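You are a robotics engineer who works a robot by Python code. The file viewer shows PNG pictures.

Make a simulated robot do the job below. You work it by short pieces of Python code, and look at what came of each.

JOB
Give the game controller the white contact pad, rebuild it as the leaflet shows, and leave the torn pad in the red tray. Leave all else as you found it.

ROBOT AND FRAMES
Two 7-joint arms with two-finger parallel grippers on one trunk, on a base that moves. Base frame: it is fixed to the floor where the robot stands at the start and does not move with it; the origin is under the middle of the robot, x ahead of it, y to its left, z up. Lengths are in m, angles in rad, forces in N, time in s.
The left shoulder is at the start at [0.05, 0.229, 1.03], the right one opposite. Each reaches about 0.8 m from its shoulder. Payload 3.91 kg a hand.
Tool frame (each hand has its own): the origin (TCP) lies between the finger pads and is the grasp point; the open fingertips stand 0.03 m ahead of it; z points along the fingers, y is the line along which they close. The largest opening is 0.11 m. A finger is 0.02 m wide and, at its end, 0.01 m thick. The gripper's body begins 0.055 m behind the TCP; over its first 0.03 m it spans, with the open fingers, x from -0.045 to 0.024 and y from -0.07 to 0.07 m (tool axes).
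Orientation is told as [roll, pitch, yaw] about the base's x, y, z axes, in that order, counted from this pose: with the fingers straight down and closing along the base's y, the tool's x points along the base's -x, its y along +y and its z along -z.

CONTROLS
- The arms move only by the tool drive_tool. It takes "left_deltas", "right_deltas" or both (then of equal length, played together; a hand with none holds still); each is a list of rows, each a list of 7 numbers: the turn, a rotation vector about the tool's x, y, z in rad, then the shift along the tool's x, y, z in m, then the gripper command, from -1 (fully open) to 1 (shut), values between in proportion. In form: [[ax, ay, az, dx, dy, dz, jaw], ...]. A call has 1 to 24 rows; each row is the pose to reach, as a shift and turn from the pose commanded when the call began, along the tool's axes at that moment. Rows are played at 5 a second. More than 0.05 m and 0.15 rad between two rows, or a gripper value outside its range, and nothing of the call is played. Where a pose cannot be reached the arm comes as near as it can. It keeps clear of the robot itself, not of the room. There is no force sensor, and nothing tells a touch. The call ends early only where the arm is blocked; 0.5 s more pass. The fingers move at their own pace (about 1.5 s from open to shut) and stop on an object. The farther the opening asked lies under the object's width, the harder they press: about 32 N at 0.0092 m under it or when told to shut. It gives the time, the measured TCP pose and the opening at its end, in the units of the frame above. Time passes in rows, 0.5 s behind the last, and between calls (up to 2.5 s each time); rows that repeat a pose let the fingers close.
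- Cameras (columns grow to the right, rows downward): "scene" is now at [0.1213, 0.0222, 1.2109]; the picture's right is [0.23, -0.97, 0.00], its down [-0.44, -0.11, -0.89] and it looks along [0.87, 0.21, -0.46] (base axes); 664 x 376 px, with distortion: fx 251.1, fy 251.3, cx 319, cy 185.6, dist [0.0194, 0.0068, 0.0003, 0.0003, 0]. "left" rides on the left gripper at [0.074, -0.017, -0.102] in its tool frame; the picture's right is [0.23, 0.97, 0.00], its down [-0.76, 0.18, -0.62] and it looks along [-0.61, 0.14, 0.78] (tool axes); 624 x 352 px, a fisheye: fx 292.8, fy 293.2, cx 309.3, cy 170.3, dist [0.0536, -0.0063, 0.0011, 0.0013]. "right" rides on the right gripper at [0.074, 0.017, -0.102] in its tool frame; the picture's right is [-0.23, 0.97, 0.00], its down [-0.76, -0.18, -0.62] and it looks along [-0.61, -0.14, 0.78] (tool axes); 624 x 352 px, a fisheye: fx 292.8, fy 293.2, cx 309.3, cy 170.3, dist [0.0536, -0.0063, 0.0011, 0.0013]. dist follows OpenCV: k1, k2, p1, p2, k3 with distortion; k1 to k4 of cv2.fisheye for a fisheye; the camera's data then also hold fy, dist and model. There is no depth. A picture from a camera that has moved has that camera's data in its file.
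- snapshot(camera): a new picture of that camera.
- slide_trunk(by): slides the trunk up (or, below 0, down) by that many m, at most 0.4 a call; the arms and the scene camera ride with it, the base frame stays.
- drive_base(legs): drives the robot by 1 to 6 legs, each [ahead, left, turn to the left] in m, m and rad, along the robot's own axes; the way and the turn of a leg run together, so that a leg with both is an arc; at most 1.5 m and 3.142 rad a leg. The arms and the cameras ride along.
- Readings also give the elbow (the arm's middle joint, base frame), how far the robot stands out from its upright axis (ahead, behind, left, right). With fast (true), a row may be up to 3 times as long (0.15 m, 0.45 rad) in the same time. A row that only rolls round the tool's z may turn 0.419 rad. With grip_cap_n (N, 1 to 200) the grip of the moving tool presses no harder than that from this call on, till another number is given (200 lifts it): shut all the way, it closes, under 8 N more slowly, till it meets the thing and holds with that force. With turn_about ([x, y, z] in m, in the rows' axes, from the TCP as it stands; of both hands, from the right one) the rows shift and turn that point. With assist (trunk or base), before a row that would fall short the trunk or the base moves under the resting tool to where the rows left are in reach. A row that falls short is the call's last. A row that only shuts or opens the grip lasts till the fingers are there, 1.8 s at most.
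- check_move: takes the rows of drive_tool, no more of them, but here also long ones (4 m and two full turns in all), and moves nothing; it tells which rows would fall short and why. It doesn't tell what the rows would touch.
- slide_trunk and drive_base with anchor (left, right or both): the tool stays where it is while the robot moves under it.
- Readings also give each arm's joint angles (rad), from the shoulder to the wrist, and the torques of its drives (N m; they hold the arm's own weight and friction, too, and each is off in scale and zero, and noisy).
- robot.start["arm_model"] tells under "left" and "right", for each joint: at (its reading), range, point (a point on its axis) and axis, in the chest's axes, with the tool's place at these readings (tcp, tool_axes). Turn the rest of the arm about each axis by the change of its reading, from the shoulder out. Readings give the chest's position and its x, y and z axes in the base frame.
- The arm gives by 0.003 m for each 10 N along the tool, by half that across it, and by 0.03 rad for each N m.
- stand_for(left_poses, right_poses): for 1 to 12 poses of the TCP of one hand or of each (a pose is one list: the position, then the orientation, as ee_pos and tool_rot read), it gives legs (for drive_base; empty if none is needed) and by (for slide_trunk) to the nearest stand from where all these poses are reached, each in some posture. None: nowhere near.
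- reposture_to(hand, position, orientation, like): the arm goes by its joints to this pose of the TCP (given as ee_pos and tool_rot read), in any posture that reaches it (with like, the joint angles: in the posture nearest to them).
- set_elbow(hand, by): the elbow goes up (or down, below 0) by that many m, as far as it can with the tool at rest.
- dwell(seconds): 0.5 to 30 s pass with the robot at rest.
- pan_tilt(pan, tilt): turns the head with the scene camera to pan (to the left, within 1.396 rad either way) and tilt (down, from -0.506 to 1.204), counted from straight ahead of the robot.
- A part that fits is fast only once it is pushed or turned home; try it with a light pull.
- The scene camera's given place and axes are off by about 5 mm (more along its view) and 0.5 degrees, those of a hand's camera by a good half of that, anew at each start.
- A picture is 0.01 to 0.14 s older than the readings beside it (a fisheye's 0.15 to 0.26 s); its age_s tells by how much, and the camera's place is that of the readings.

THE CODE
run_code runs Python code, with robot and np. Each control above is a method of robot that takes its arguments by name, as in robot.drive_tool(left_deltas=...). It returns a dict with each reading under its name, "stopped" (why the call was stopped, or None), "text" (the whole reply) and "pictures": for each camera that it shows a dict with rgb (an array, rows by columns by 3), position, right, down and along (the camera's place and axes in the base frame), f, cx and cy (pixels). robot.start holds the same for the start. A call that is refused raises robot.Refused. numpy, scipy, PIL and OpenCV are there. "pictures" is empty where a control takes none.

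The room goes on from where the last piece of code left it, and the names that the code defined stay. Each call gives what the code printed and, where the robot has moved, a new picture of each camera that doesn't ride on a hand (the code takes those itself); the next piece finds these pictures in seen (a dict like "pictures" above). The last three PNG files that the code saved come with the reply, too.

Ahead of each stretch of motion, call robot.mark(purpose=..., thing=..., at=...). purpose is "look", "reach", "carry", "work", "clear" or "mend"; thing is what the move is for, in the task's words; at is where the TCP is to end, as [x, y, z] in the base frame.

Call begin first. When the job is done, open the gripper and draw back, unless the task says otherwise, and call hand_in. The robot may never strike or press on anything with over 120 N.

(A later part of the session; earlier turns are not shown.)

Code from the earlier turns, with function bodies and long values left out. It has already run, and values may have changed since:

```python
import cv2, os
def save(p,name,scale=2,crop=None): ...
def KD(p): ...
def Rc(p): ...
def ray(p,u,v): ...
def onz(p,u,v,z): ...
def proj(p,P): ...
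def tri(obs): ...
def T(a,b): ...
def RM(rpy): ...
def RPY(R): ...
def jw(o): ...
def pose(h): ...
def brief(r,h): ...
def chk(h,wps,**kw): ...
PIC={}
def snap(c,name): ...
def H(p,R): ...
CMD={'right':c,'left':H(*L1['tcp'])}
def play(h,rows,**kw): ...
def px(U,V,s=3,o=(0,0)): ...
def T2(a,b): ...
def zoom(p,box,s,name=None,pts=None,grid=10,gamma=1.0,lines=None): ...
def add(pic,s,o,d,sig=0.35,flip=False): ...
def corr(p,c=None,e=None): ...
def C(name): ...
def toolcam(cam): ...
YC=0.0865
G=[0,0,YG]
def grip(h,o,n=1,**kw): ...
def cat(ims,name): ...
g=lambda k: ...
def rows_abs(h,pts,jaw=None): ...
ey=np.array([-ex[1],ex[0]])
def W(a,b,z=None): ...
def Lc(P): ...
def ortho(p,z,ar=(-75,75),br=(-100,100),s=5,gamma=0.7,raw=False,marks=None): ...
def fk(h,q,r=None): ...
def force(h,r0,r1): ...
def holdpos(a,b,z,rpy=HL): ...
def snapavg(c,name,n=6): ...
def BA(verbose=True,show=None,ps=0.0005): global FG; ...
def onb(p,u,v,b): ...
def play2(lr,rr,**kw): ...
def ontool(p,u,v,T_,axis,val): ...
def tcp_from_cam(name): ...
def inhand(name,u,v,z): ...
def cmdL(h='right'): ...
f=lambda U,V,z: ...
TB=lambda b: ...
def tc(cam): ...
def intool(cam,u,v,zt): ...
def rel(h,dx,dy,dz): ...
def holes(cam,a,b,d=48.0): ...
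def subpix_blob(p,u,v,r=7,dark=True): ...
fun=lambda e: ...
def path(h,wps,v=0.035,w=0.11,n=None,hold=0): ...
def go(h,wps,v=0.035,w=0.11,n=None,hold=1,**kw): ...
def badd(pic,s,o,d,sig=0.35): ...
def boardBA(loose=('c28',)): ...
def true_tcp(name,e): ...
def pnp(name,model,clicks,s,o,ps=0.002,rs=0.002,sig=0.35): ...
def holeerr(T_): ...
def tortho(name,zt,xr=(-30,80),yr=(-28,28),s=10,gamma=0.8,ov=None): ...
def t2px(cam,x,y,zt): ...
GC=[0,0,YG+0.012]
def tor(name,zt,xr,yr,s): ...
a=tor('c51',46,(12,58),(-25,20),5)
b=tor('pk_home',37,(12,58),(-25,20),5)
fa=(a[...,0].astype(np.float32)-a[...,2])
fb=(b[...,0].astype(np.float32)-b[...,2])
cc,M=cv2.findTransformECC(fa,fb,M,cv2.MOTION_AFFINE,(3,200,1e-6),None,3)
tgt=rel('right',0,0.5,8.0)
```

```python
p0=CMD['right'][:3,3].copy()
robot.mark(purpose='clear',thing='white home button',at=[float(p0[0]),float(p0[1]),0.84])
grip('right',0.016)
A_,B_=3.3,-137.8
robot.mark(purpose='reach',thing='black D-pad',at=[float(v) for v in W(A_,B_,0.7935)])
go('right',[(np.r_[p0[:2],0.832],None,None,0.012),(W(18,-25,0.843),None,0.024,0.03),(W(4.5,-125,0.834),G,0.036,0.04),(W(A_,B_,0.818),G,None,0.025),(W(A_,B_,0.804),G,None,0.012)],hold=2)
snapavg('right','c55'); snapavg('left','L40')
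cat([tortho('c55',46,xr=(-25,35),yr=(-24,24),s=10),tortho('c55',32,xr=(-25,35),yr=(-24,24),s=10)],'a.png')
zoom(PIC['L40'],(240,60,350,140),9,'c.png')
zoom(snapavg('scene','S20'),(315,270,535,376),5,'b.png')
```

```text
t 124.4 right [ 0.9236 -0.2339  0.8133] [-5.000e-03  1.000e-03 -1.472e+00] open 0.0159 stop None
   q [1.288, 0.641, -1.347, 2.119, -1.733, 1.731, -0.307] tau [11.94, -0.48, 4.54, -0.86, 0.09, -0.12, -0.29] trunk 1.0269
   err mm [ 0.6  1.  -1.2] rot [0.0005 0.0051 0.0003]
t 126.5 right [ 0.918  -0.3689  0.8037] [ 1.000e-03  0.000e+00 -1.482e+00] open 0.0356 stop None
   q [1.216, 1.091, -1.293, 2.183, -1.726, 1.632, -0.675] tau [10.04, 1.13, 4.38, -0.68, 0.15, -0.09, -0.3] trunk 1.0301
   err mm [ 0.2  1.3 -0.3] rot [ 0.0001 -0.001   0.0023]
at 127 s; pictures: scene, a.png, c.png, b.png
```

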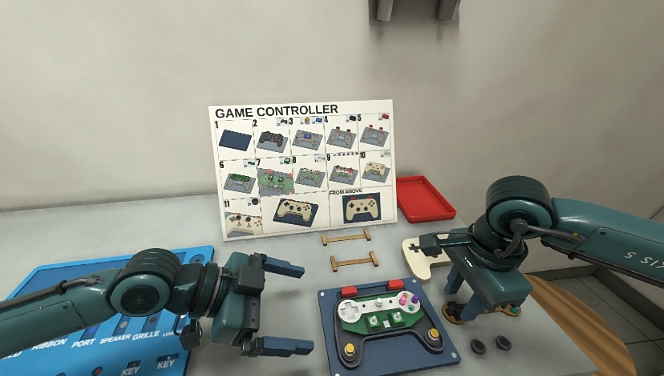

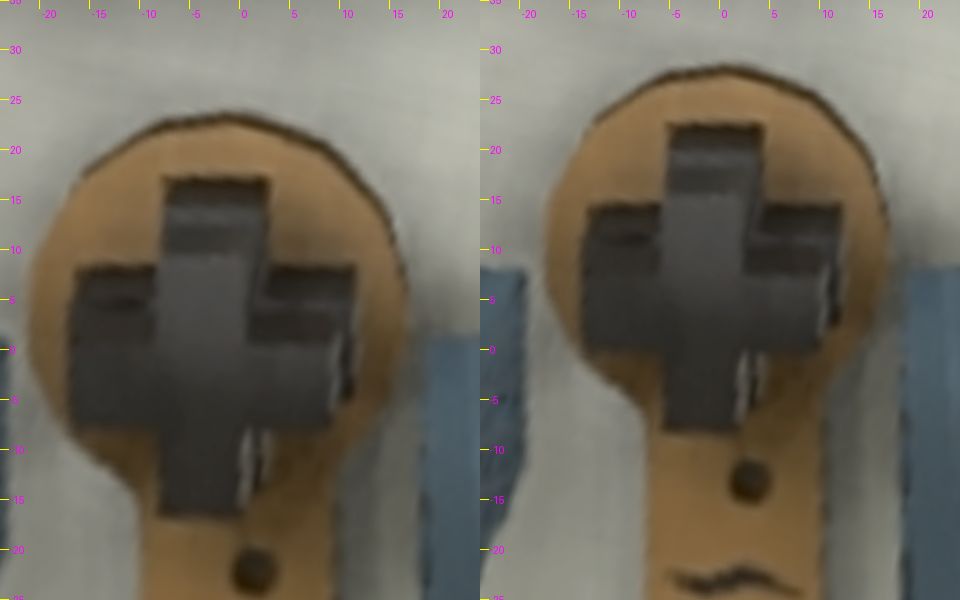

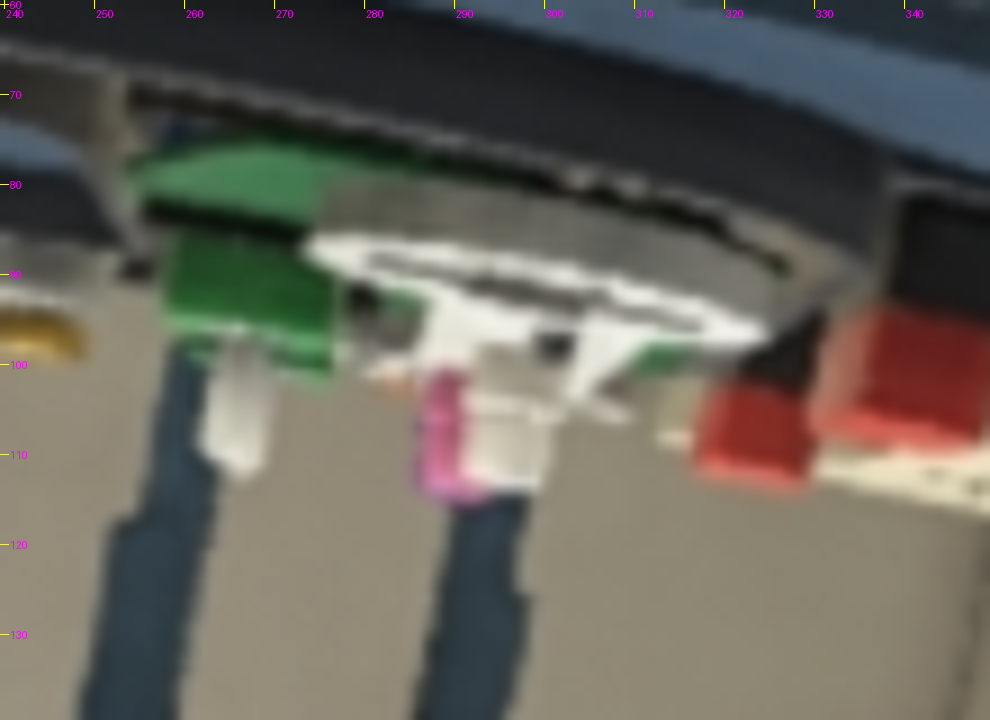

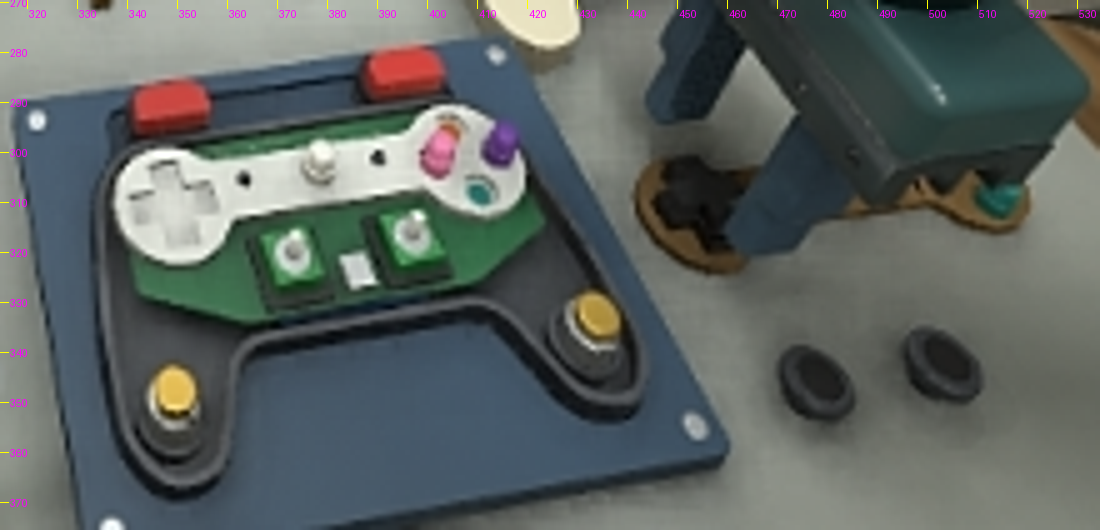

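```python
go('right',[(rel('right',1.0,-1.6,10.0),None,None,0.005)],hold=0)
grip('right',0.0,grip_cap_n=10)
snapavg('right','pk_dpad')
cat([tortho('pk_dpad',36.5,xr=(-25,35),yr=(-24,24),s=10,gamma=0.6),tortho('pk_dpad',22.5,xr=(-25,35),yr=(-24,24),s=10,gamma=0.6)],'a.png')
```

```text
t 127.4 right [ 0.9182 -0.3698  0.7943] [-1.000e-03  0.000e+00 -1.482e+00] open 0.0356 stop None
   q [1.196, 1.087, -1.306, 2.182, -1.752, 1.613, -0.674] tau [9.95, 0.89, 4.46, -0.63, 0.01, -0.2, -0.32] trunk 1.0301
   err mm [ 2.1 -0.4  0.3] rot [-0.0001  0.001   0.0023]
t 128.8 right [ 0.9181 -0.3697  0.7942] [-1.000e-03 -2.000e-03 -1.482e+00] open 0.0241 stop None
   q [1.196, 1.087, -1.306, 2.182, -1.752, 1.613, -0.672] tau [9.4, 1.5, 4.13, -0.62, 0.02, 0.03, -0.31] trunk 1.0301
   err mm [ 2.  -0.3  0.2] rot [-0.0021  0.0008  0.0023]
at 129 s; pictures: scene, a.png
```

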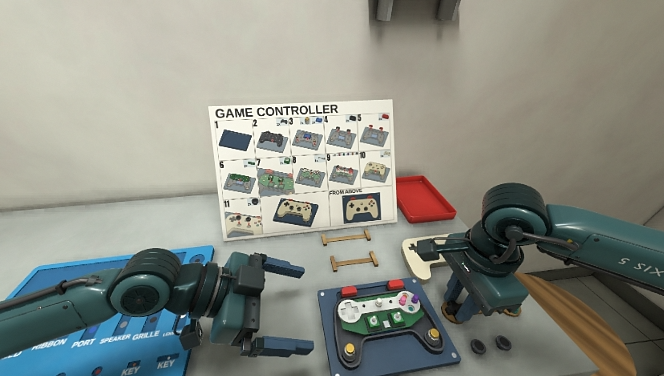

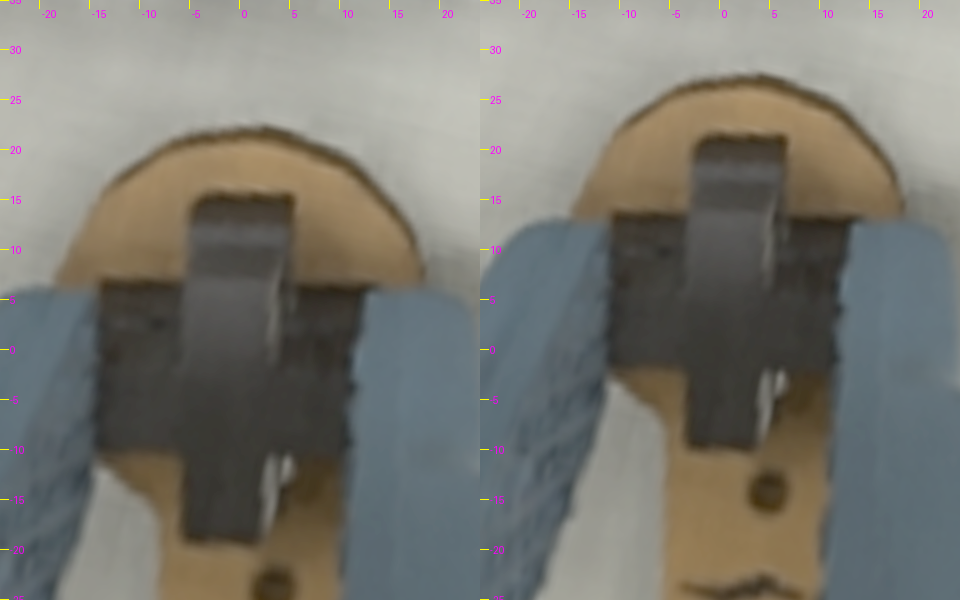

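```python
p0=CMD['right'][:3,3].copy()
A_,B_=15.9,50.4
wps=[(np.r_[p0[:2],0.801],None,None,0.007),(np.r_[p0[:2],0.817],None,None,0.016),(W(4,-120,0.843),None,None,0.03),(W(15,32,0.85),GC,None,0.04),(W(A_,B_,0.84),GC,None,0.02),(W(A_,B_,0.8245),GC,None,0.008)]
print(chk('right',wps))
robot.mark(purpose='carry',thing='black D-pad',at=[float(v) for v in W(A_,B_,0.816)])
go('right',wps,hold=2)
snapavg('right','c56'); snapavg('left','L41')
cat([tortho('pk_dpad',36.5,xr=(-30,35),yr=(-24,24),s=10,gamma=0.6),tortho('c56',43,xr=(-30,35),yr=(-24,24),s=10,gamma=0.8)],'a.png')
zoom(PIC['L41'],(240,60,350,140),9,'c.png')
```

```text
11 every row is in reach
None
t 131.5 right [ 0.9137 -0.1815  0.8239] [-1.000e-03 -1.000e-03 -1.472e+00] open 0.0242 stop None
   q [1.381, 0.476, -1.422, 2.08, -1.689, 1.705, -0.166] tau [12.04, -0.83, 4.77, -0.78, 0.09, -0.15, -0.28] trunk 1.0285
   err mm [-0.4  0.2 -0.6] rot [-0.0011  0.0009  0.0003]
at 132 s; pictures: scene, a.png, c.png
```

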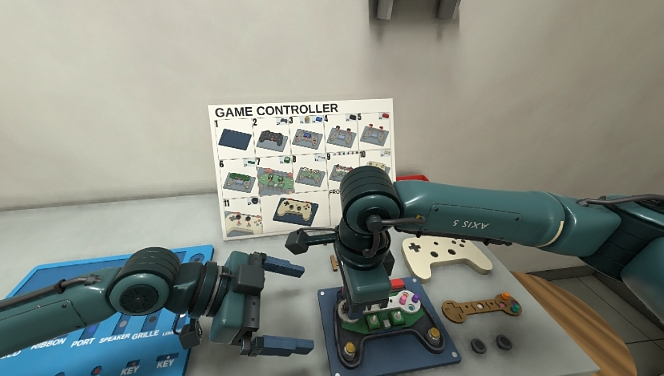

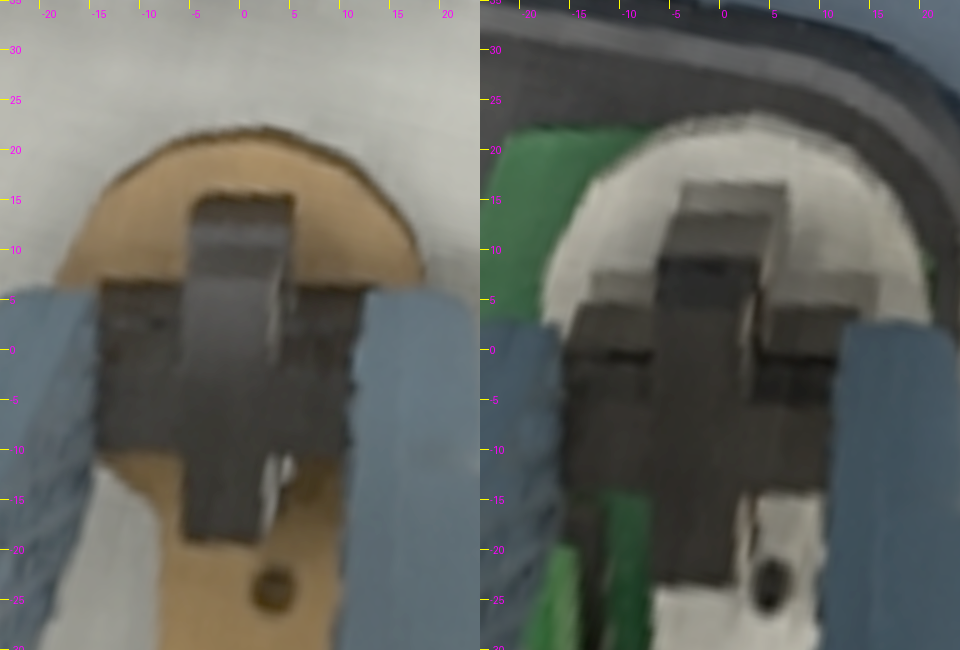

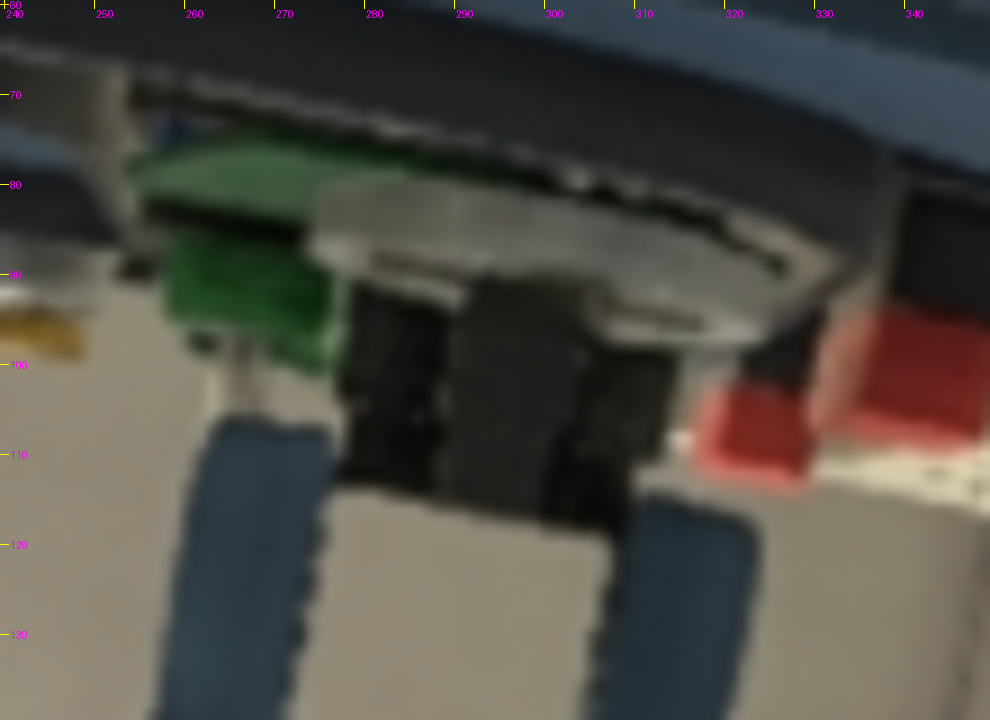

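```python
go('right',[(rel('right',0.4,1.2,1.0),None,None)],hold=2)
snapavg('right','c57'); snapavg('left','L42')
cat([tortho('pk_dpad',36.5,xr=(-30,35),yr=(-24,24),s=10,gamma=0.6),tortho('c57',41,xr=(-30,35),yr=(-24,24),s=10,gamma=0.8)],'a.png')
zoom(PIC['L42'],(240,60,350,140),9,'c.png',gamma=0.7)
```

```text
t 132.4 right [ 0.916 -0.18   0.824] [ 1.000e-03  1.000e-03 -1.472e+00] open 0.0242 stop None
   q [1.379, 0.473, -1.424, 2.072, -1.693, 1.703, -0.169] tau [12.0, -1.23, 5.04, -0.79, 0.08, -0.17, -0.39] trunk 1.0285
   err mm [0.7 1.2 0.5] rot [ 0.0011 -0.0009  0.0003]
at 132 s; pictures: scene, a.png, c.png
```

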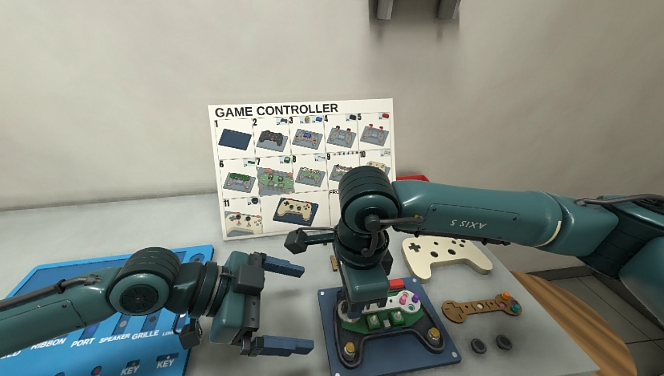

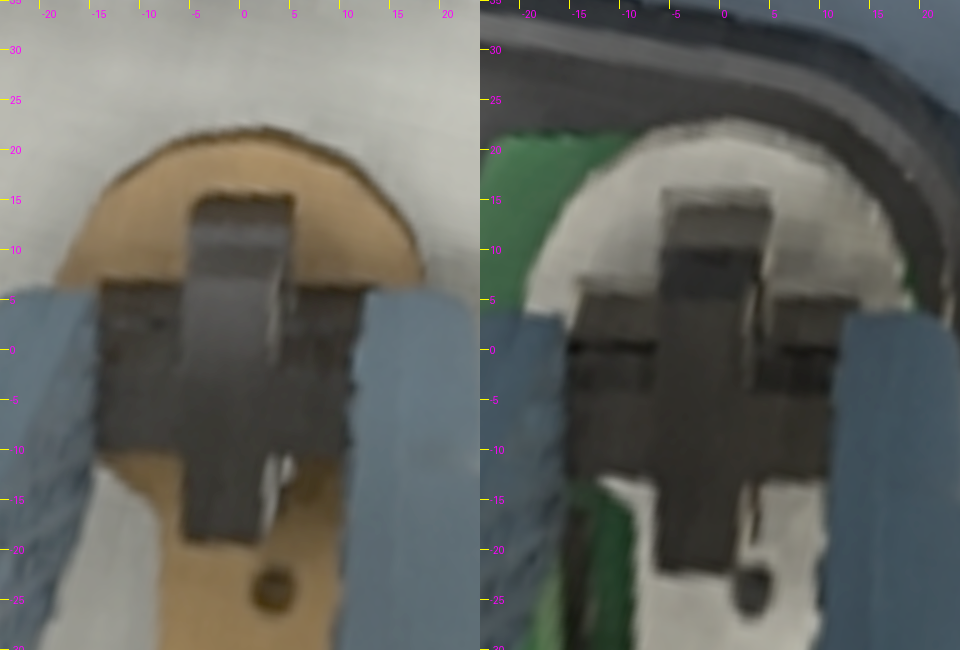

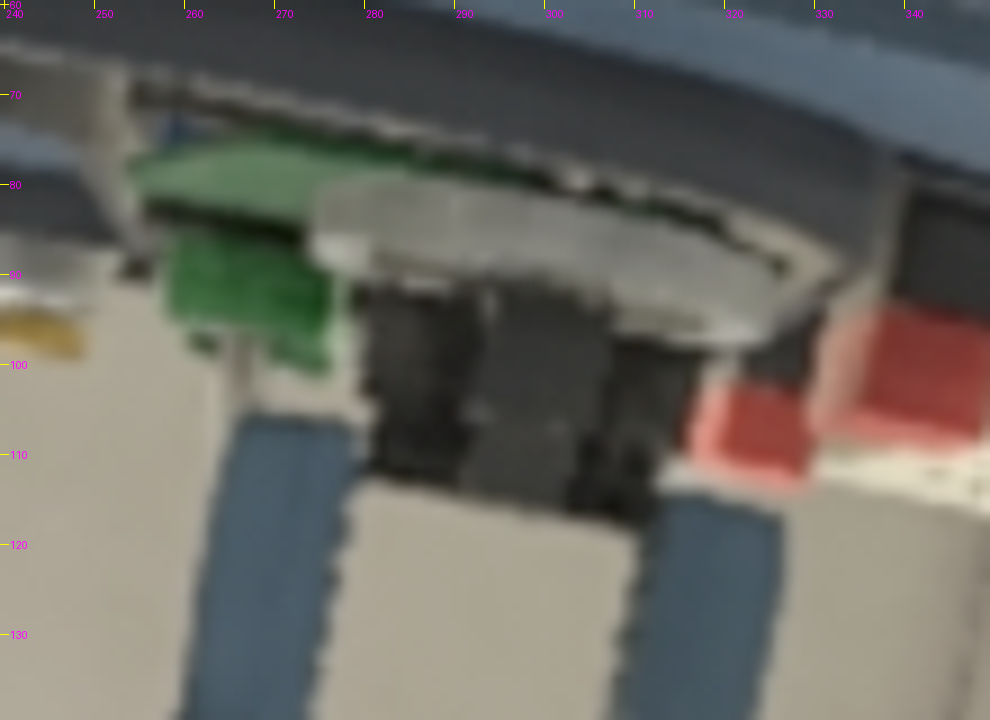

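```python
tgt=rel('right',0,-0.3,8.0)
robot.mark(purpose='work',thing='black D-pad',at=[float(v) for v in tgt])
go('right',[(tgt,None,None,0.0022)],hold=2)
snapavg('right','c58'); snapavg('left','L43')
cat([tortho('pk_dpad',36.5,xr=(-30,35),yr=(-24,24),s=10,gamma=0.6),tortho('c58',36.5,xr=(-30,35),yr=(-24,24),s=10,gamma=0.8)],'a.png')
zoom(PIC['L43'],(240,60,350,140),9,'c.png',gamma=0.7)
```

```text
t 133.9 right [ 0.9151 -0.1808  0.8195] [ 3.000e-03  1.000e-03 -1.471e+00] open 0.0241 stop None
   q [1.37, 0.475, -1.431, 2.075, -1.707, 1.696, -0.168] tau [10.39, -0.4, 2.74, -1.17, 0.22, -0.41, -0.37] trunk 1.0286
   err mm [0.1 0.4 4. ] rot [ 0.0013 -0.0029  0.0013]
at 134 s; pictures: scene, a.png, c.png
```

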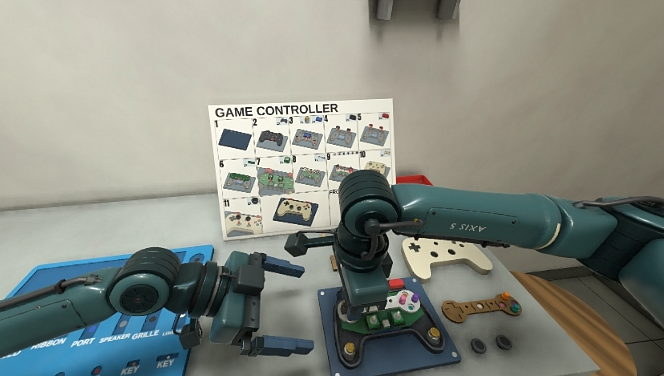

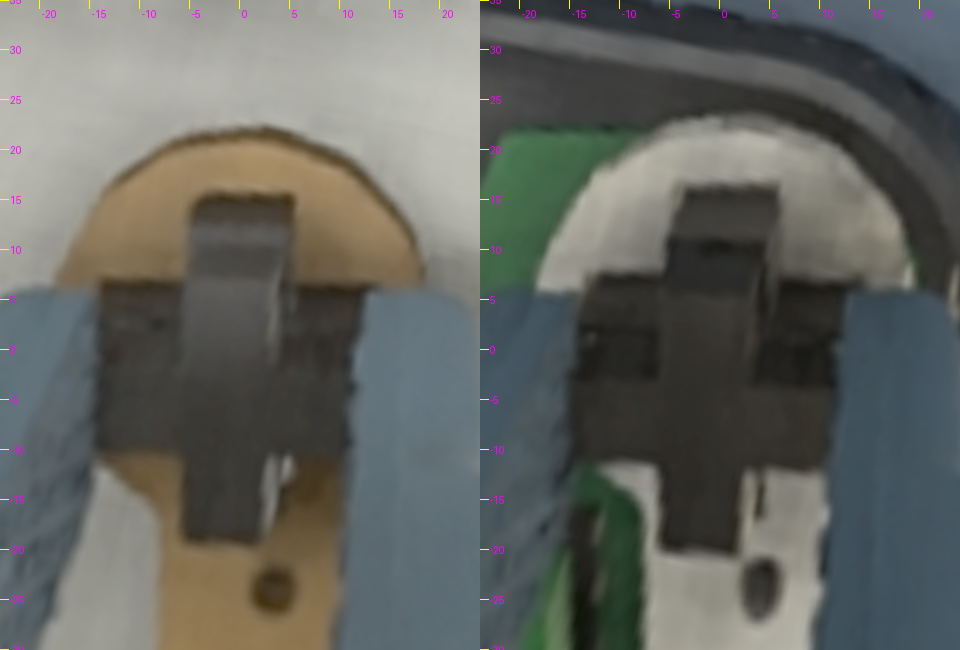

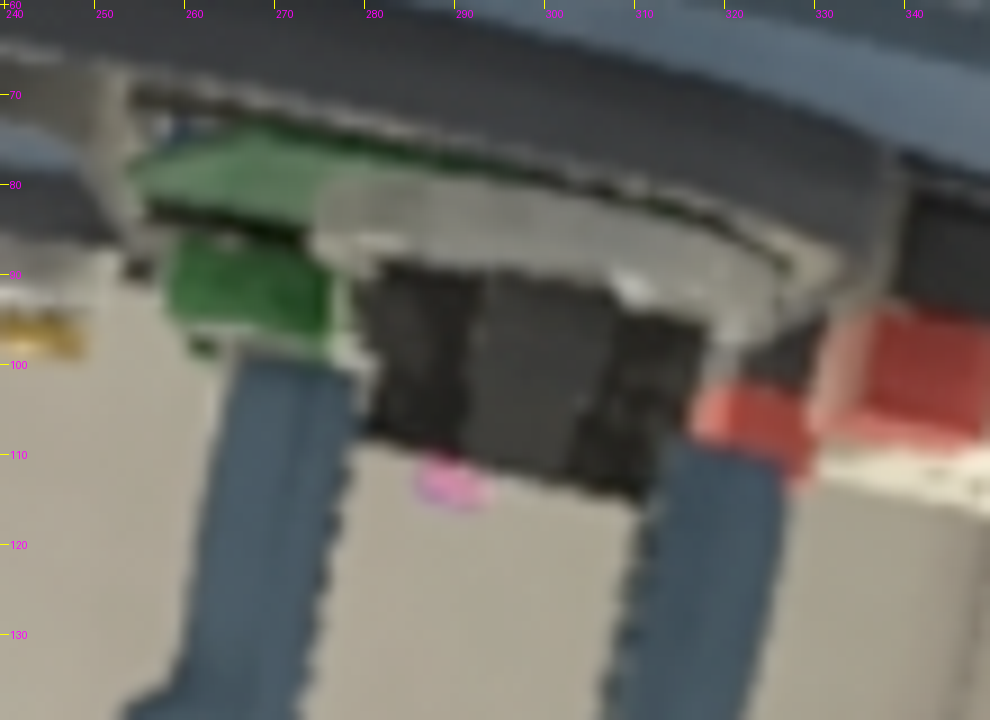

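```python
def onb(p,u,v,b):
    o=np.array(p['position']); d=ray(p,u,v); n=np.array([ey[0],ey[1],0]); P0=W(0,b,0)
    t=((P0-o)@n)/(d@n); X=o+t*d; return np.round(Lc(X),1),round(X[2],4)
p=C('L43'); print(Lc(np.array(p['position'])),p['position'][2])
print('pink top far',onb(p,289.5,115.6,-44))
print('home top far (L40)',onb(C('L40'),295.5,114.0,-4))
print('dpad top far',onb(p,296,112.3,40),' side arm',onb(p,285,109.8,48),onb(p,307,114.3,48))
print('L42 dpad top far',onb(C('L42'),296,116,40),'foot',onb(C('L42'),300,91.5,65))
print('pad front top edge',onb(p,299,86.5,71))
cat([zoom(PIC['L40'],(270,75,330,125),8,gamma=0.7),zoom(PIC['L43'],(270,75,330,125),8,gamma=0.5)],'a.png')
cat([zoom(PIC['pk_dpad'],(270,75,340,165),7,gamma=0.6),zoom(PIC['c58'],(270,75,340,165),7,gamma=0.6)],'b.png')
```

```text
[  3.90326739 273.74697512] 0.8067992664871767
pink top far (array([ 16.8, -44. ]), np.float64(0.7958))
home top far (L40) (array([20.7, -4. ]), np.float64(0.7947))
dpad top far (array([18., 40.]), np.float64(0.7951))  side arm (array([ 8.9, 48. ]), np.float64(0.7953)) (array([26.1, 48. ]), np.float64(0.7954))
L42 dpad top far (array([18.8, 40. ]), np.float64(0.7981)) foot (array([16.7, 65. ]), np.float64(0.7814))
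pad front top edge (array([14.7, 71. ]), np.float64(0.7788))
at 134 s; pictures: a.png, b.png
```

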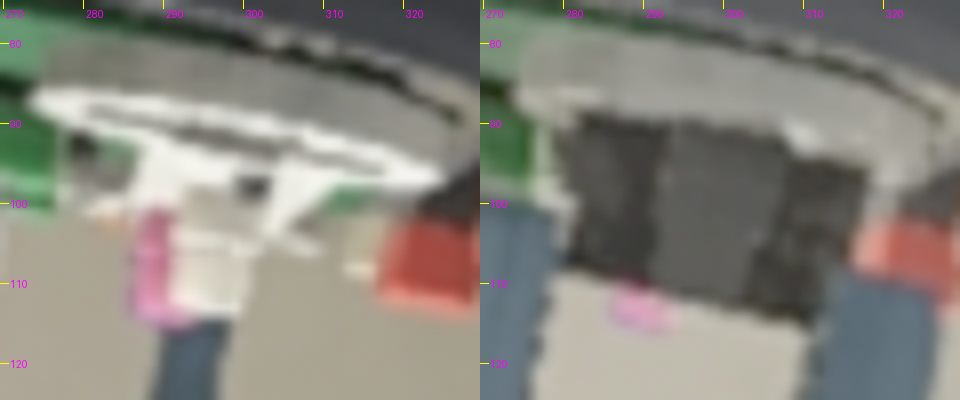

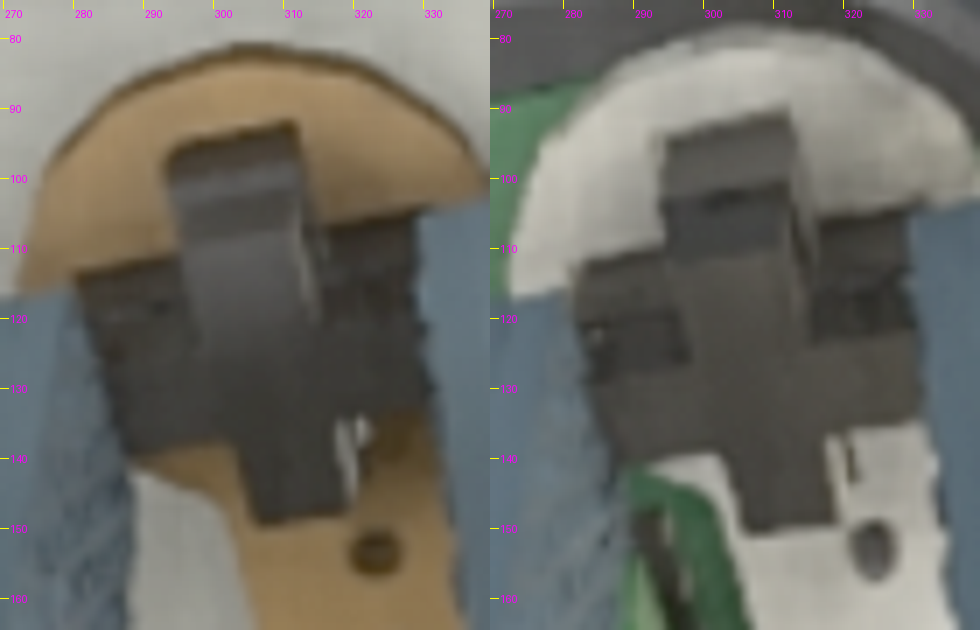

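```python
robot.mark(purpose='work',thing='black D-pad',at=[float(v) for v in rel('right',1.0,0.8,1.0)])
go('right',[(rel('right',0.3,0.2,-2.5),None,None),(rel('right',1.0,0.8,-2.5),None,None),(rel('right',1.0,0.8,-1),None,None),(rel('right',1.0,0.8,1.0),None,None)],hold=2)
snapavg('right','c59'); snapavg('left','L44')
cat([tortho('pk_dpad',36.5,xr=(-30,35),yr=(-24,24),s=10,gamma=0.6),tortho('c59',36.5,xr=(-30,35),yr=(-24,24),s=10,gamma=0.8)],'a.png')
zoom(PIC['L44'],(240,60,350,140),9,'c.png',gamma=0.7)
```

```text
t 134.8 right [ 0.9159 -0.1788  0.8193] [ 1.000e-03 -1.000e-03 -1.471e+00] open 0.0241 stop None
   q [1.372, 0.468, -1.433, 2.068, -1.707, 1.698, -0.168] tau [9.66, -1.16, 2.31, -1.02, 0.0, -0.76, -0.39] trunk 1.0286
   err mm [0.2 1.3 4.8] rot [-0.0009 -0.0011  0.0013]
at 135 s; pictures: scene, a.png, c.png
```

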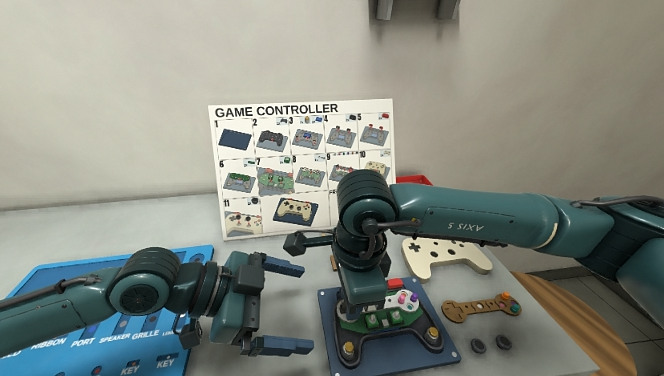

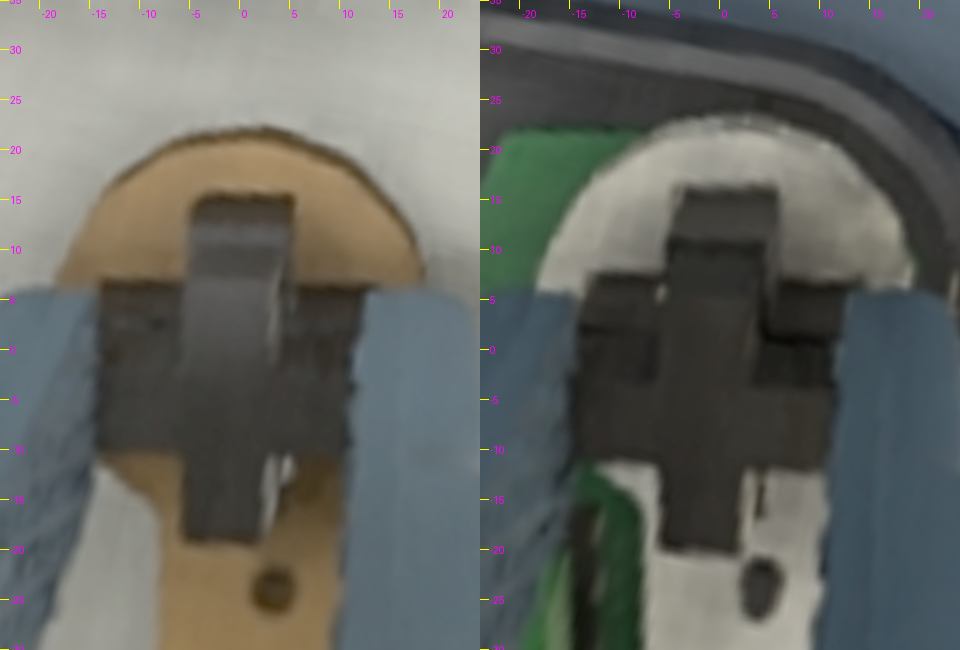

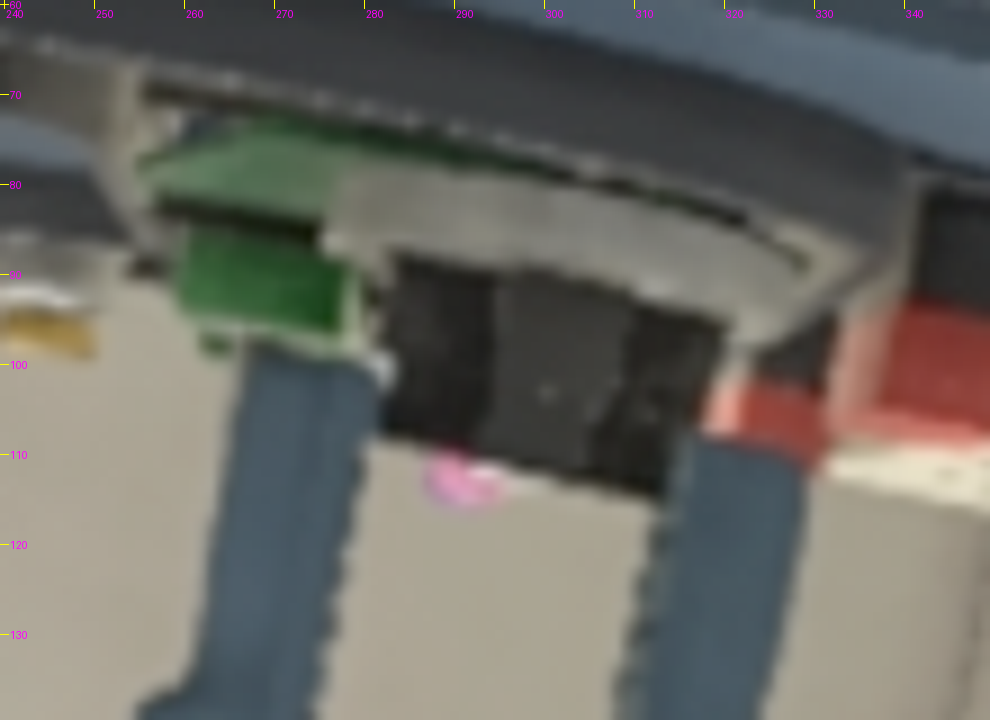

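```python
robot.mark(purpose='clear',thing='black D-pad',at=[float(v) for v in rel('right',0,0,-2)])
go('right',[(rel('right',0,0,-2),None,0.033)],hold=2)
snapavg('right','c60'); snapavg('left','L45')
cat([tortho('c55',46,xr=(-30,35),yr=(-24,24),s=10,gamma=0.6),tortho('c60',36,xr=(-30,35),yr=(-24,24),s=10,gamma=0.8)],'a.png')
zoom(PIC['L45'],(240,60,350,140),9,'c.png',gamma=0.7)
```

```text
t 135.7 right [ 0.9168 -0.1787  0.818 ] [ 1.000e-03 -1.000e-03 -1.471e+00] open 0.0333 stop None
   q [1.37, 0.468, -1.435, 2.07, -1.709, 1.695, -0.166] tau [13.24, -1.14, 4.33, -0.45, 0.11, -0.06, -0.31] trunk 1.0285
   err mm [1.1 1.4 1.5] rot [-0.0009 -0.0011  0.0013]
at 136 s; pictures: scene, a.png, c.png
```

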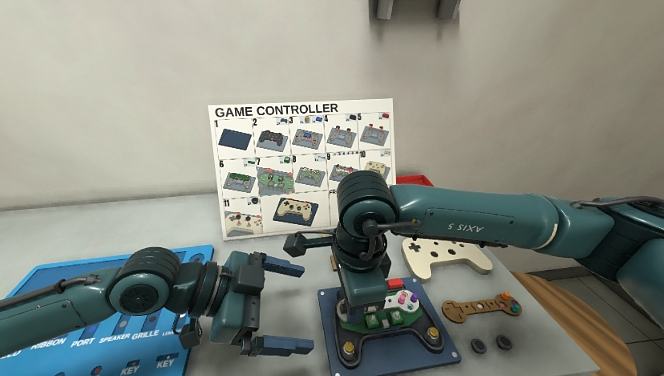

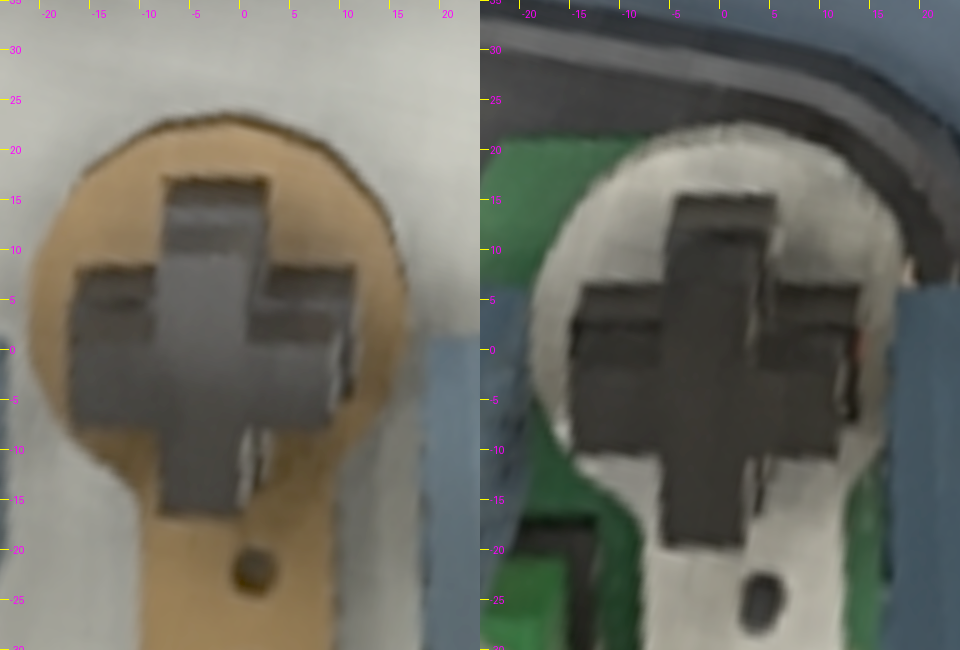

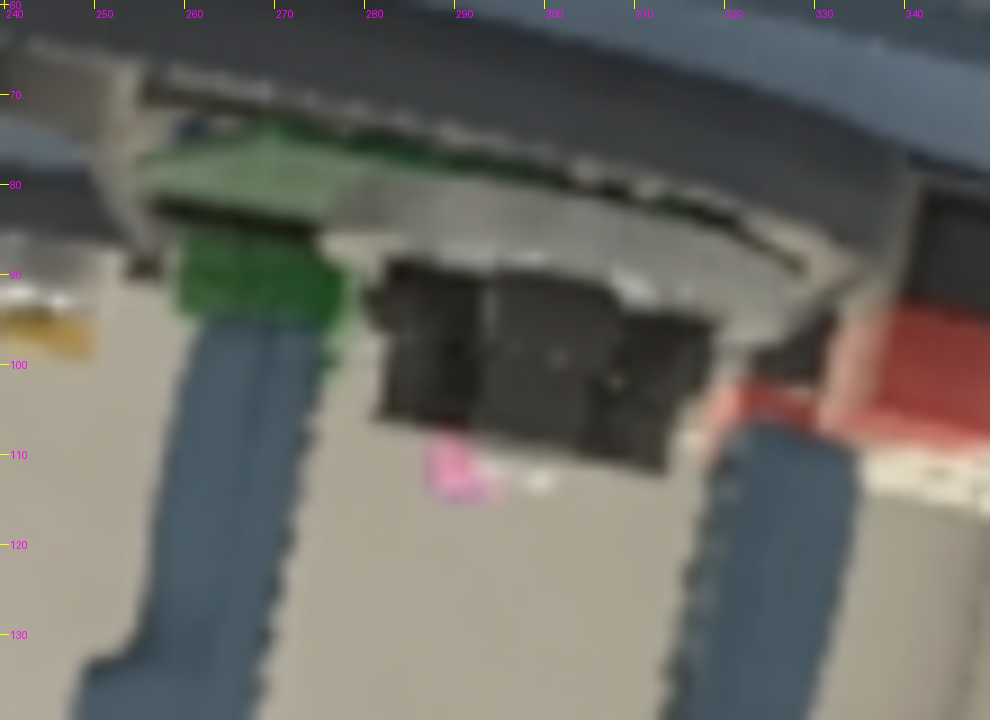

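```python
p0=CMD['right'][:3,3].copy()
Q=[0,0,YC]
A_,B_=18.5,-240
wps=[(np.r_[p0[:2],0.833],None,None,0.014),(W(17,30,0.846),None,0.03,0.03),(W(18,-215,0.838),[0,0,YC-0.12],0.017,0.045),(W(A_,B_,0.82),Q,None,0.025),(W(A_,B_,0.804),Q,None,0.012)]
rows=path('right',wps,w=0.14,hold=2); print(len(rows))
print(robot.check_move(right_deltas=rows)['text'])
```

```text
18
every row is in reach
at 136 s; pictures: scene
```

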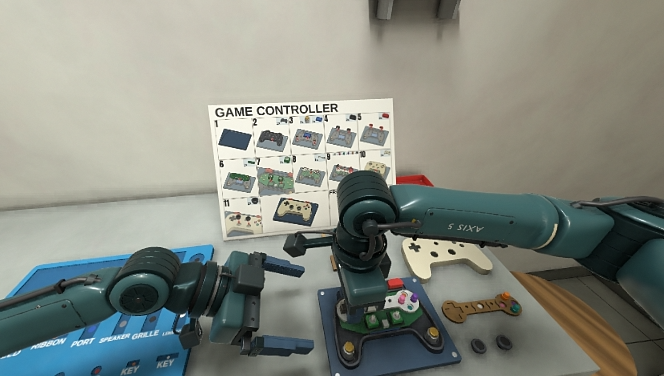

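```python
robot.mark(purpose='reach',thing='orange button',at=[float(v) for v in W(A_,B_,0.7935)])
play('right',rows)
snapavg('right','c61'); snapavg('left','L46')
cat([tortho('c61',46,xr=(-15,45),yr=(-25,40),s=8),tortho('c61',32,xr=(-15,45),yr=(-25,40),s=8)],'a.png')
zoom(PIC['L46'],(240,60,350,140),9,'c.png')
zoom(snapavg('scene','S21'),(315,270,535,376),5,'b.png')
```

```text
t 139.9 right [ 0.9407 -0.4706  0.8027] [0.003 0.004 0.089] open 0.0177 stop None
   q [1.278, 1.278, -1.358, 1.99, -1.672, 1.545, -2.604] tau [9.19, 2.07, 4.5, -1.76, 0.02, -0.13, -0.31] trunk 1.0313
   err mm [-1.1  0.1 -1.3] rot [0.0026 0.0042 0.0025]
at 140 s; pictures: scene, a.png, c.png, b.png
```

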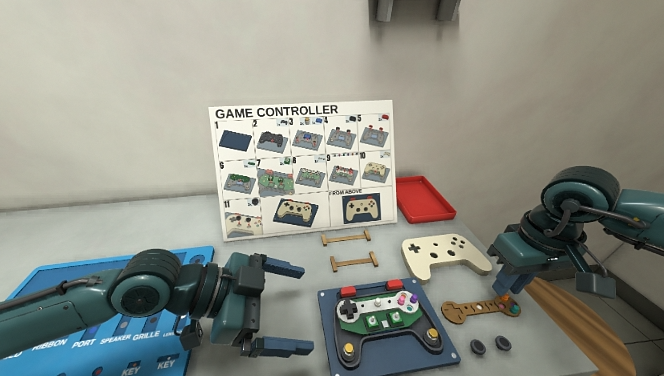

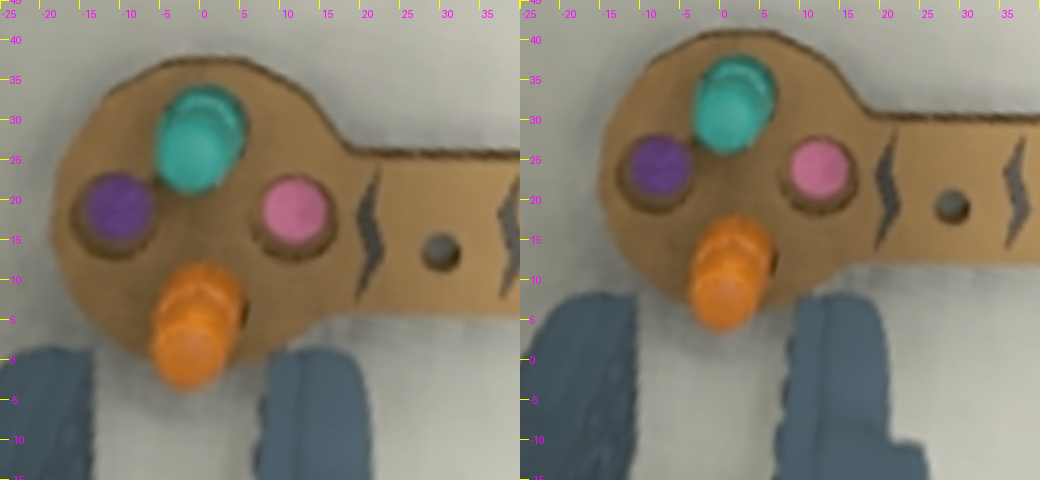

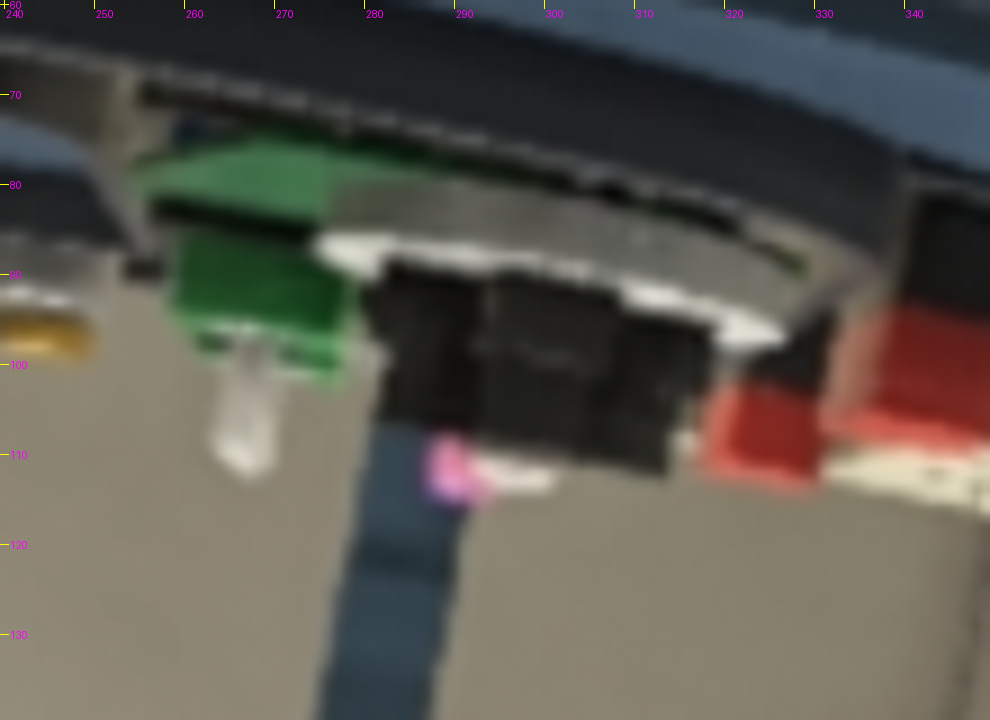

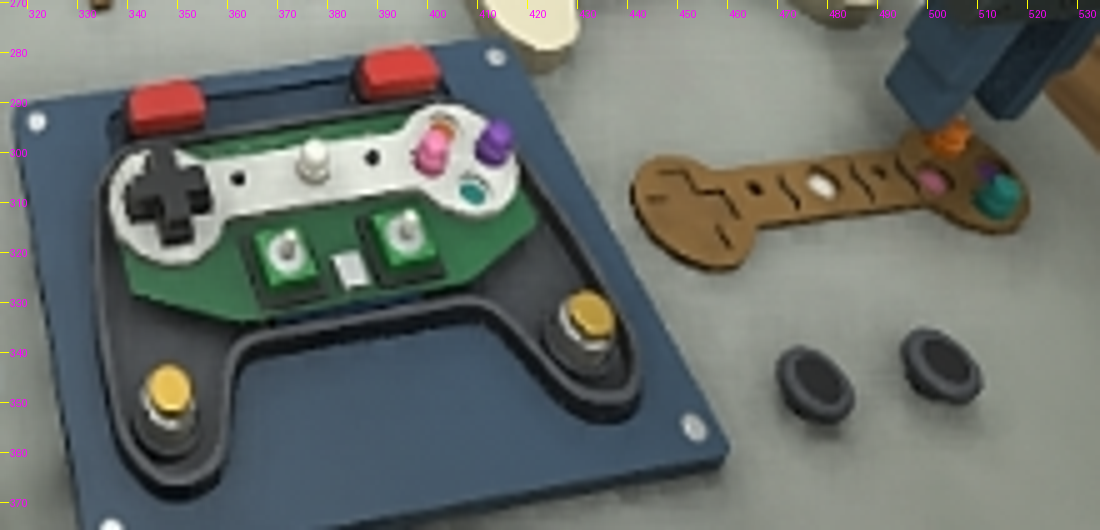

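```python
print([ (j['range']) for j in robot.start['arm_model']['right']] if isinstance(robot.start['arm_model']['right'],list) else robot.start['arm_model']['right'].keys())
go('right',[(rel('right',1.2,0.3,10.0),None,None,0.005)],hold=0)
grip('right',0.0,grip_cap_n=10)
snapavg('right','pk_orange')
cat([tortho('pk_orange',36,xr=(-15,45),yr=(-25,40),s=8),tortho('pk_orange',22,xr=(-15,45),yr=(-25,40),s=8)],'a.png')
```

```text
dict_keys(['at', 'range', 'point', 'axis', 'slides', 'tcp', 'tool_axes'])
t 141.1 right [ 0.9405 -0.4695  0.7934] [0.003 0.004 0.089] open 0.0174 stop None
   q [1.26, 1.276, -1.368, 1.991, -1.689, 1.524, -2.599] tau [8.84, 2.17, 4.72, -1.2, 0.05, -0.11, -0.27] trunk 1.0313
   err mm [-0.   1.  -0.6] rot [0.0026 0.0042 0.0025]
t 142.1 right [ 0.9405 -0.4696  0.7935] [0.003 0.004 0.089] open 0.0072 stop None
   q [1.258, 1.276, -1.367, 1.991, -1.689, 1.524, -2.599] tau [9.62, 1.6, 4.99, -1.32, 0.03, -0.08, -0.37] trunk 1.0313
   err mm [-0.   0.9 -0.5] rot [0.0026 0.0042 0.0025]
at 142 s; pictures: scene, a.png
```

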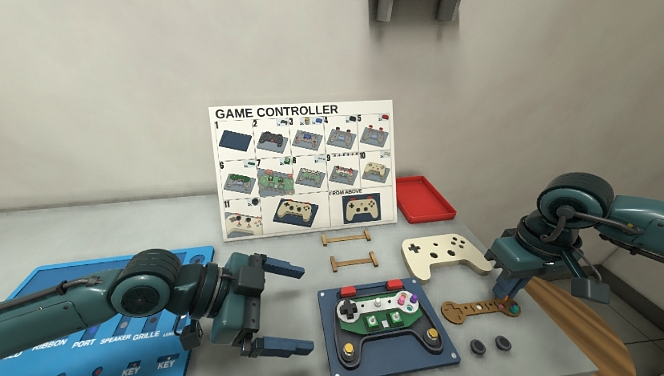

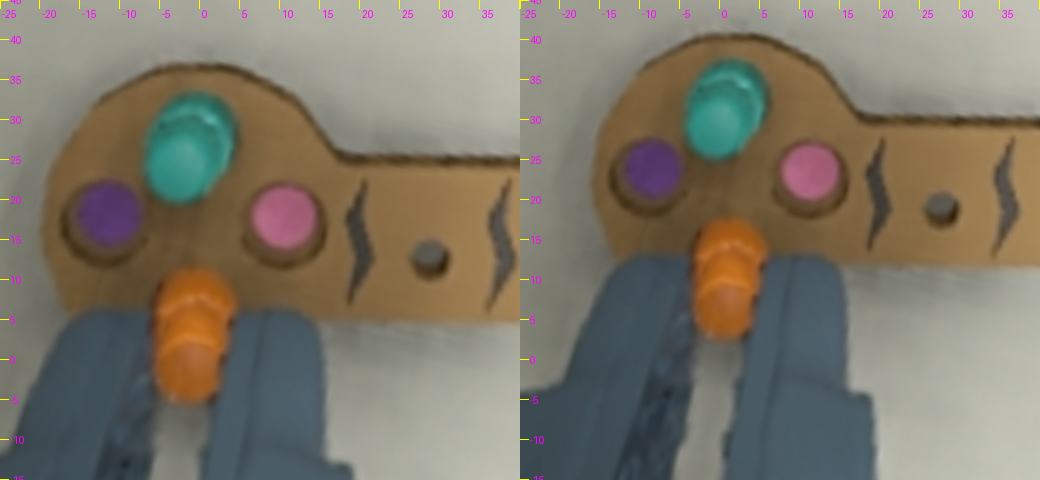

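```python
print(robot.start['arm_model']['right']['range'])
def colblob(p,u,v,col,r=5):
    a=p['rgb'].astype(float); U,V=np.meshgrid(np.arange(int(u)-r,int(u)+r+2),np.arange(int(v)-r,int(v)+r+2)); w=a[V,U]@np.array(col,float)
    w=np.clip(w-(0.5*w.max()+0.5*np.median(w)),0,None); return (w*U).sum()/w.sum(),(w*V).sum()/w.sum()
for nm in ['S18','S19','S20','S21']:
    p=C(nm); out=[]
    for u,v,col,z in [(500.5,305,(0,-1,1),0.7535),(409.6,307.3,(-1,.5,.5),0.7765),(513.6,307.5,(-1,.5,.5),0.764)]:
        q=colblob(p,u,v,col); out.append((np.round(q,1),Lc(onz(p,*q,z)).round(1)))
    print(nm,out)
```

```text
[[-1.15192, 2.96706], [-0.40143, 2.56563], [-2.56563, 2.56563], [0.03491, 2.51327], [-2.86234, 2.86234], [-2.00713, 2.00713], [-3.00197, 3.00197]]
S18 [(array([499.7, 303.9]), array([   1.8, -227.8])), (array([410., 308.]), array([  6.7, -52.9])), (array([513.5, 306.3]), array([ -10.1, -239.4]))]
S19 [(array([497.5, 302.5]), array([   4.8, -226.1])), (array([410.5, 308.5]), array([  5.9, -53.4])), (array([513.9, 306.4]), array([ -10.1, -240.4]))]
S20 [(array([499.4, 302.2]), array([   4.4, -229.4])), (array([410.3, 308.5]), array([  5.7, -52.9])), (array([514.9, 309.3]), array([ -15.3, -237.4]))]
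S21 [(array([501.2, 305.8]), array([  -1.4, -228.4])), (array([409. , 308.3]), array([  6.9, -51.3])), (array([515. , 308.5]), array([ -13.5, -239.7]))]
at 142 s; pictures: none, as the robot has not moved
```

```python
p0=CMD['right'][:3,3].copy(); print(cmdL())
QC=[0,0,YC+0.015]
A_,B_=36.6,-51.0
wps=[(np.r_[p0[:2],0.800],None,None,0.007),(np.r_[p0[:2],0.816],None,None,0.016),(W(20,-222,0.84),None,None,0.03),(W(36,-70,0.848),QC,None,0.04),(W(A_,B_,0.839),QC,None,0.02),(W(A_,B_,0.8235),QC,None,0.008)]
robot.mark(purpose='carry',thing='orange button',at=[float(v) for v in W(A_,B_,0.816)])
go('right',wps,hold=2)
snapavg('right','c62'); snapavg('left','L47')
cat([tortho('pk_orange',35.3,xr=(-15,45),yr=(-25,40),s=8),tortho('c62',41,xr=(-15,45),yr=(-25,40),s=8)],'a.png')
zoom(PIC['L47'],(240,60,350,140),9,'c.png')
```

```text
[  17.28930044 -239.66457308]
t 144.8 right [ 0.9429 -0.2804  0.8227] [0.001 0.004 0.107] open 0.0071 stop None
   q [1.367, 0.782, -1.396, 2.087, -1.679, 1.667, -2.039] tau [12.21, 0.41, 4.5, -0.52, 0.03, -0.14, -0.35] trunk 1.0316
   err mm [-0.6  0.5 -0.8] rot [0.0006 0.0041 0.0055]
at 145 s; pictures: scene, a.png, c.png
```

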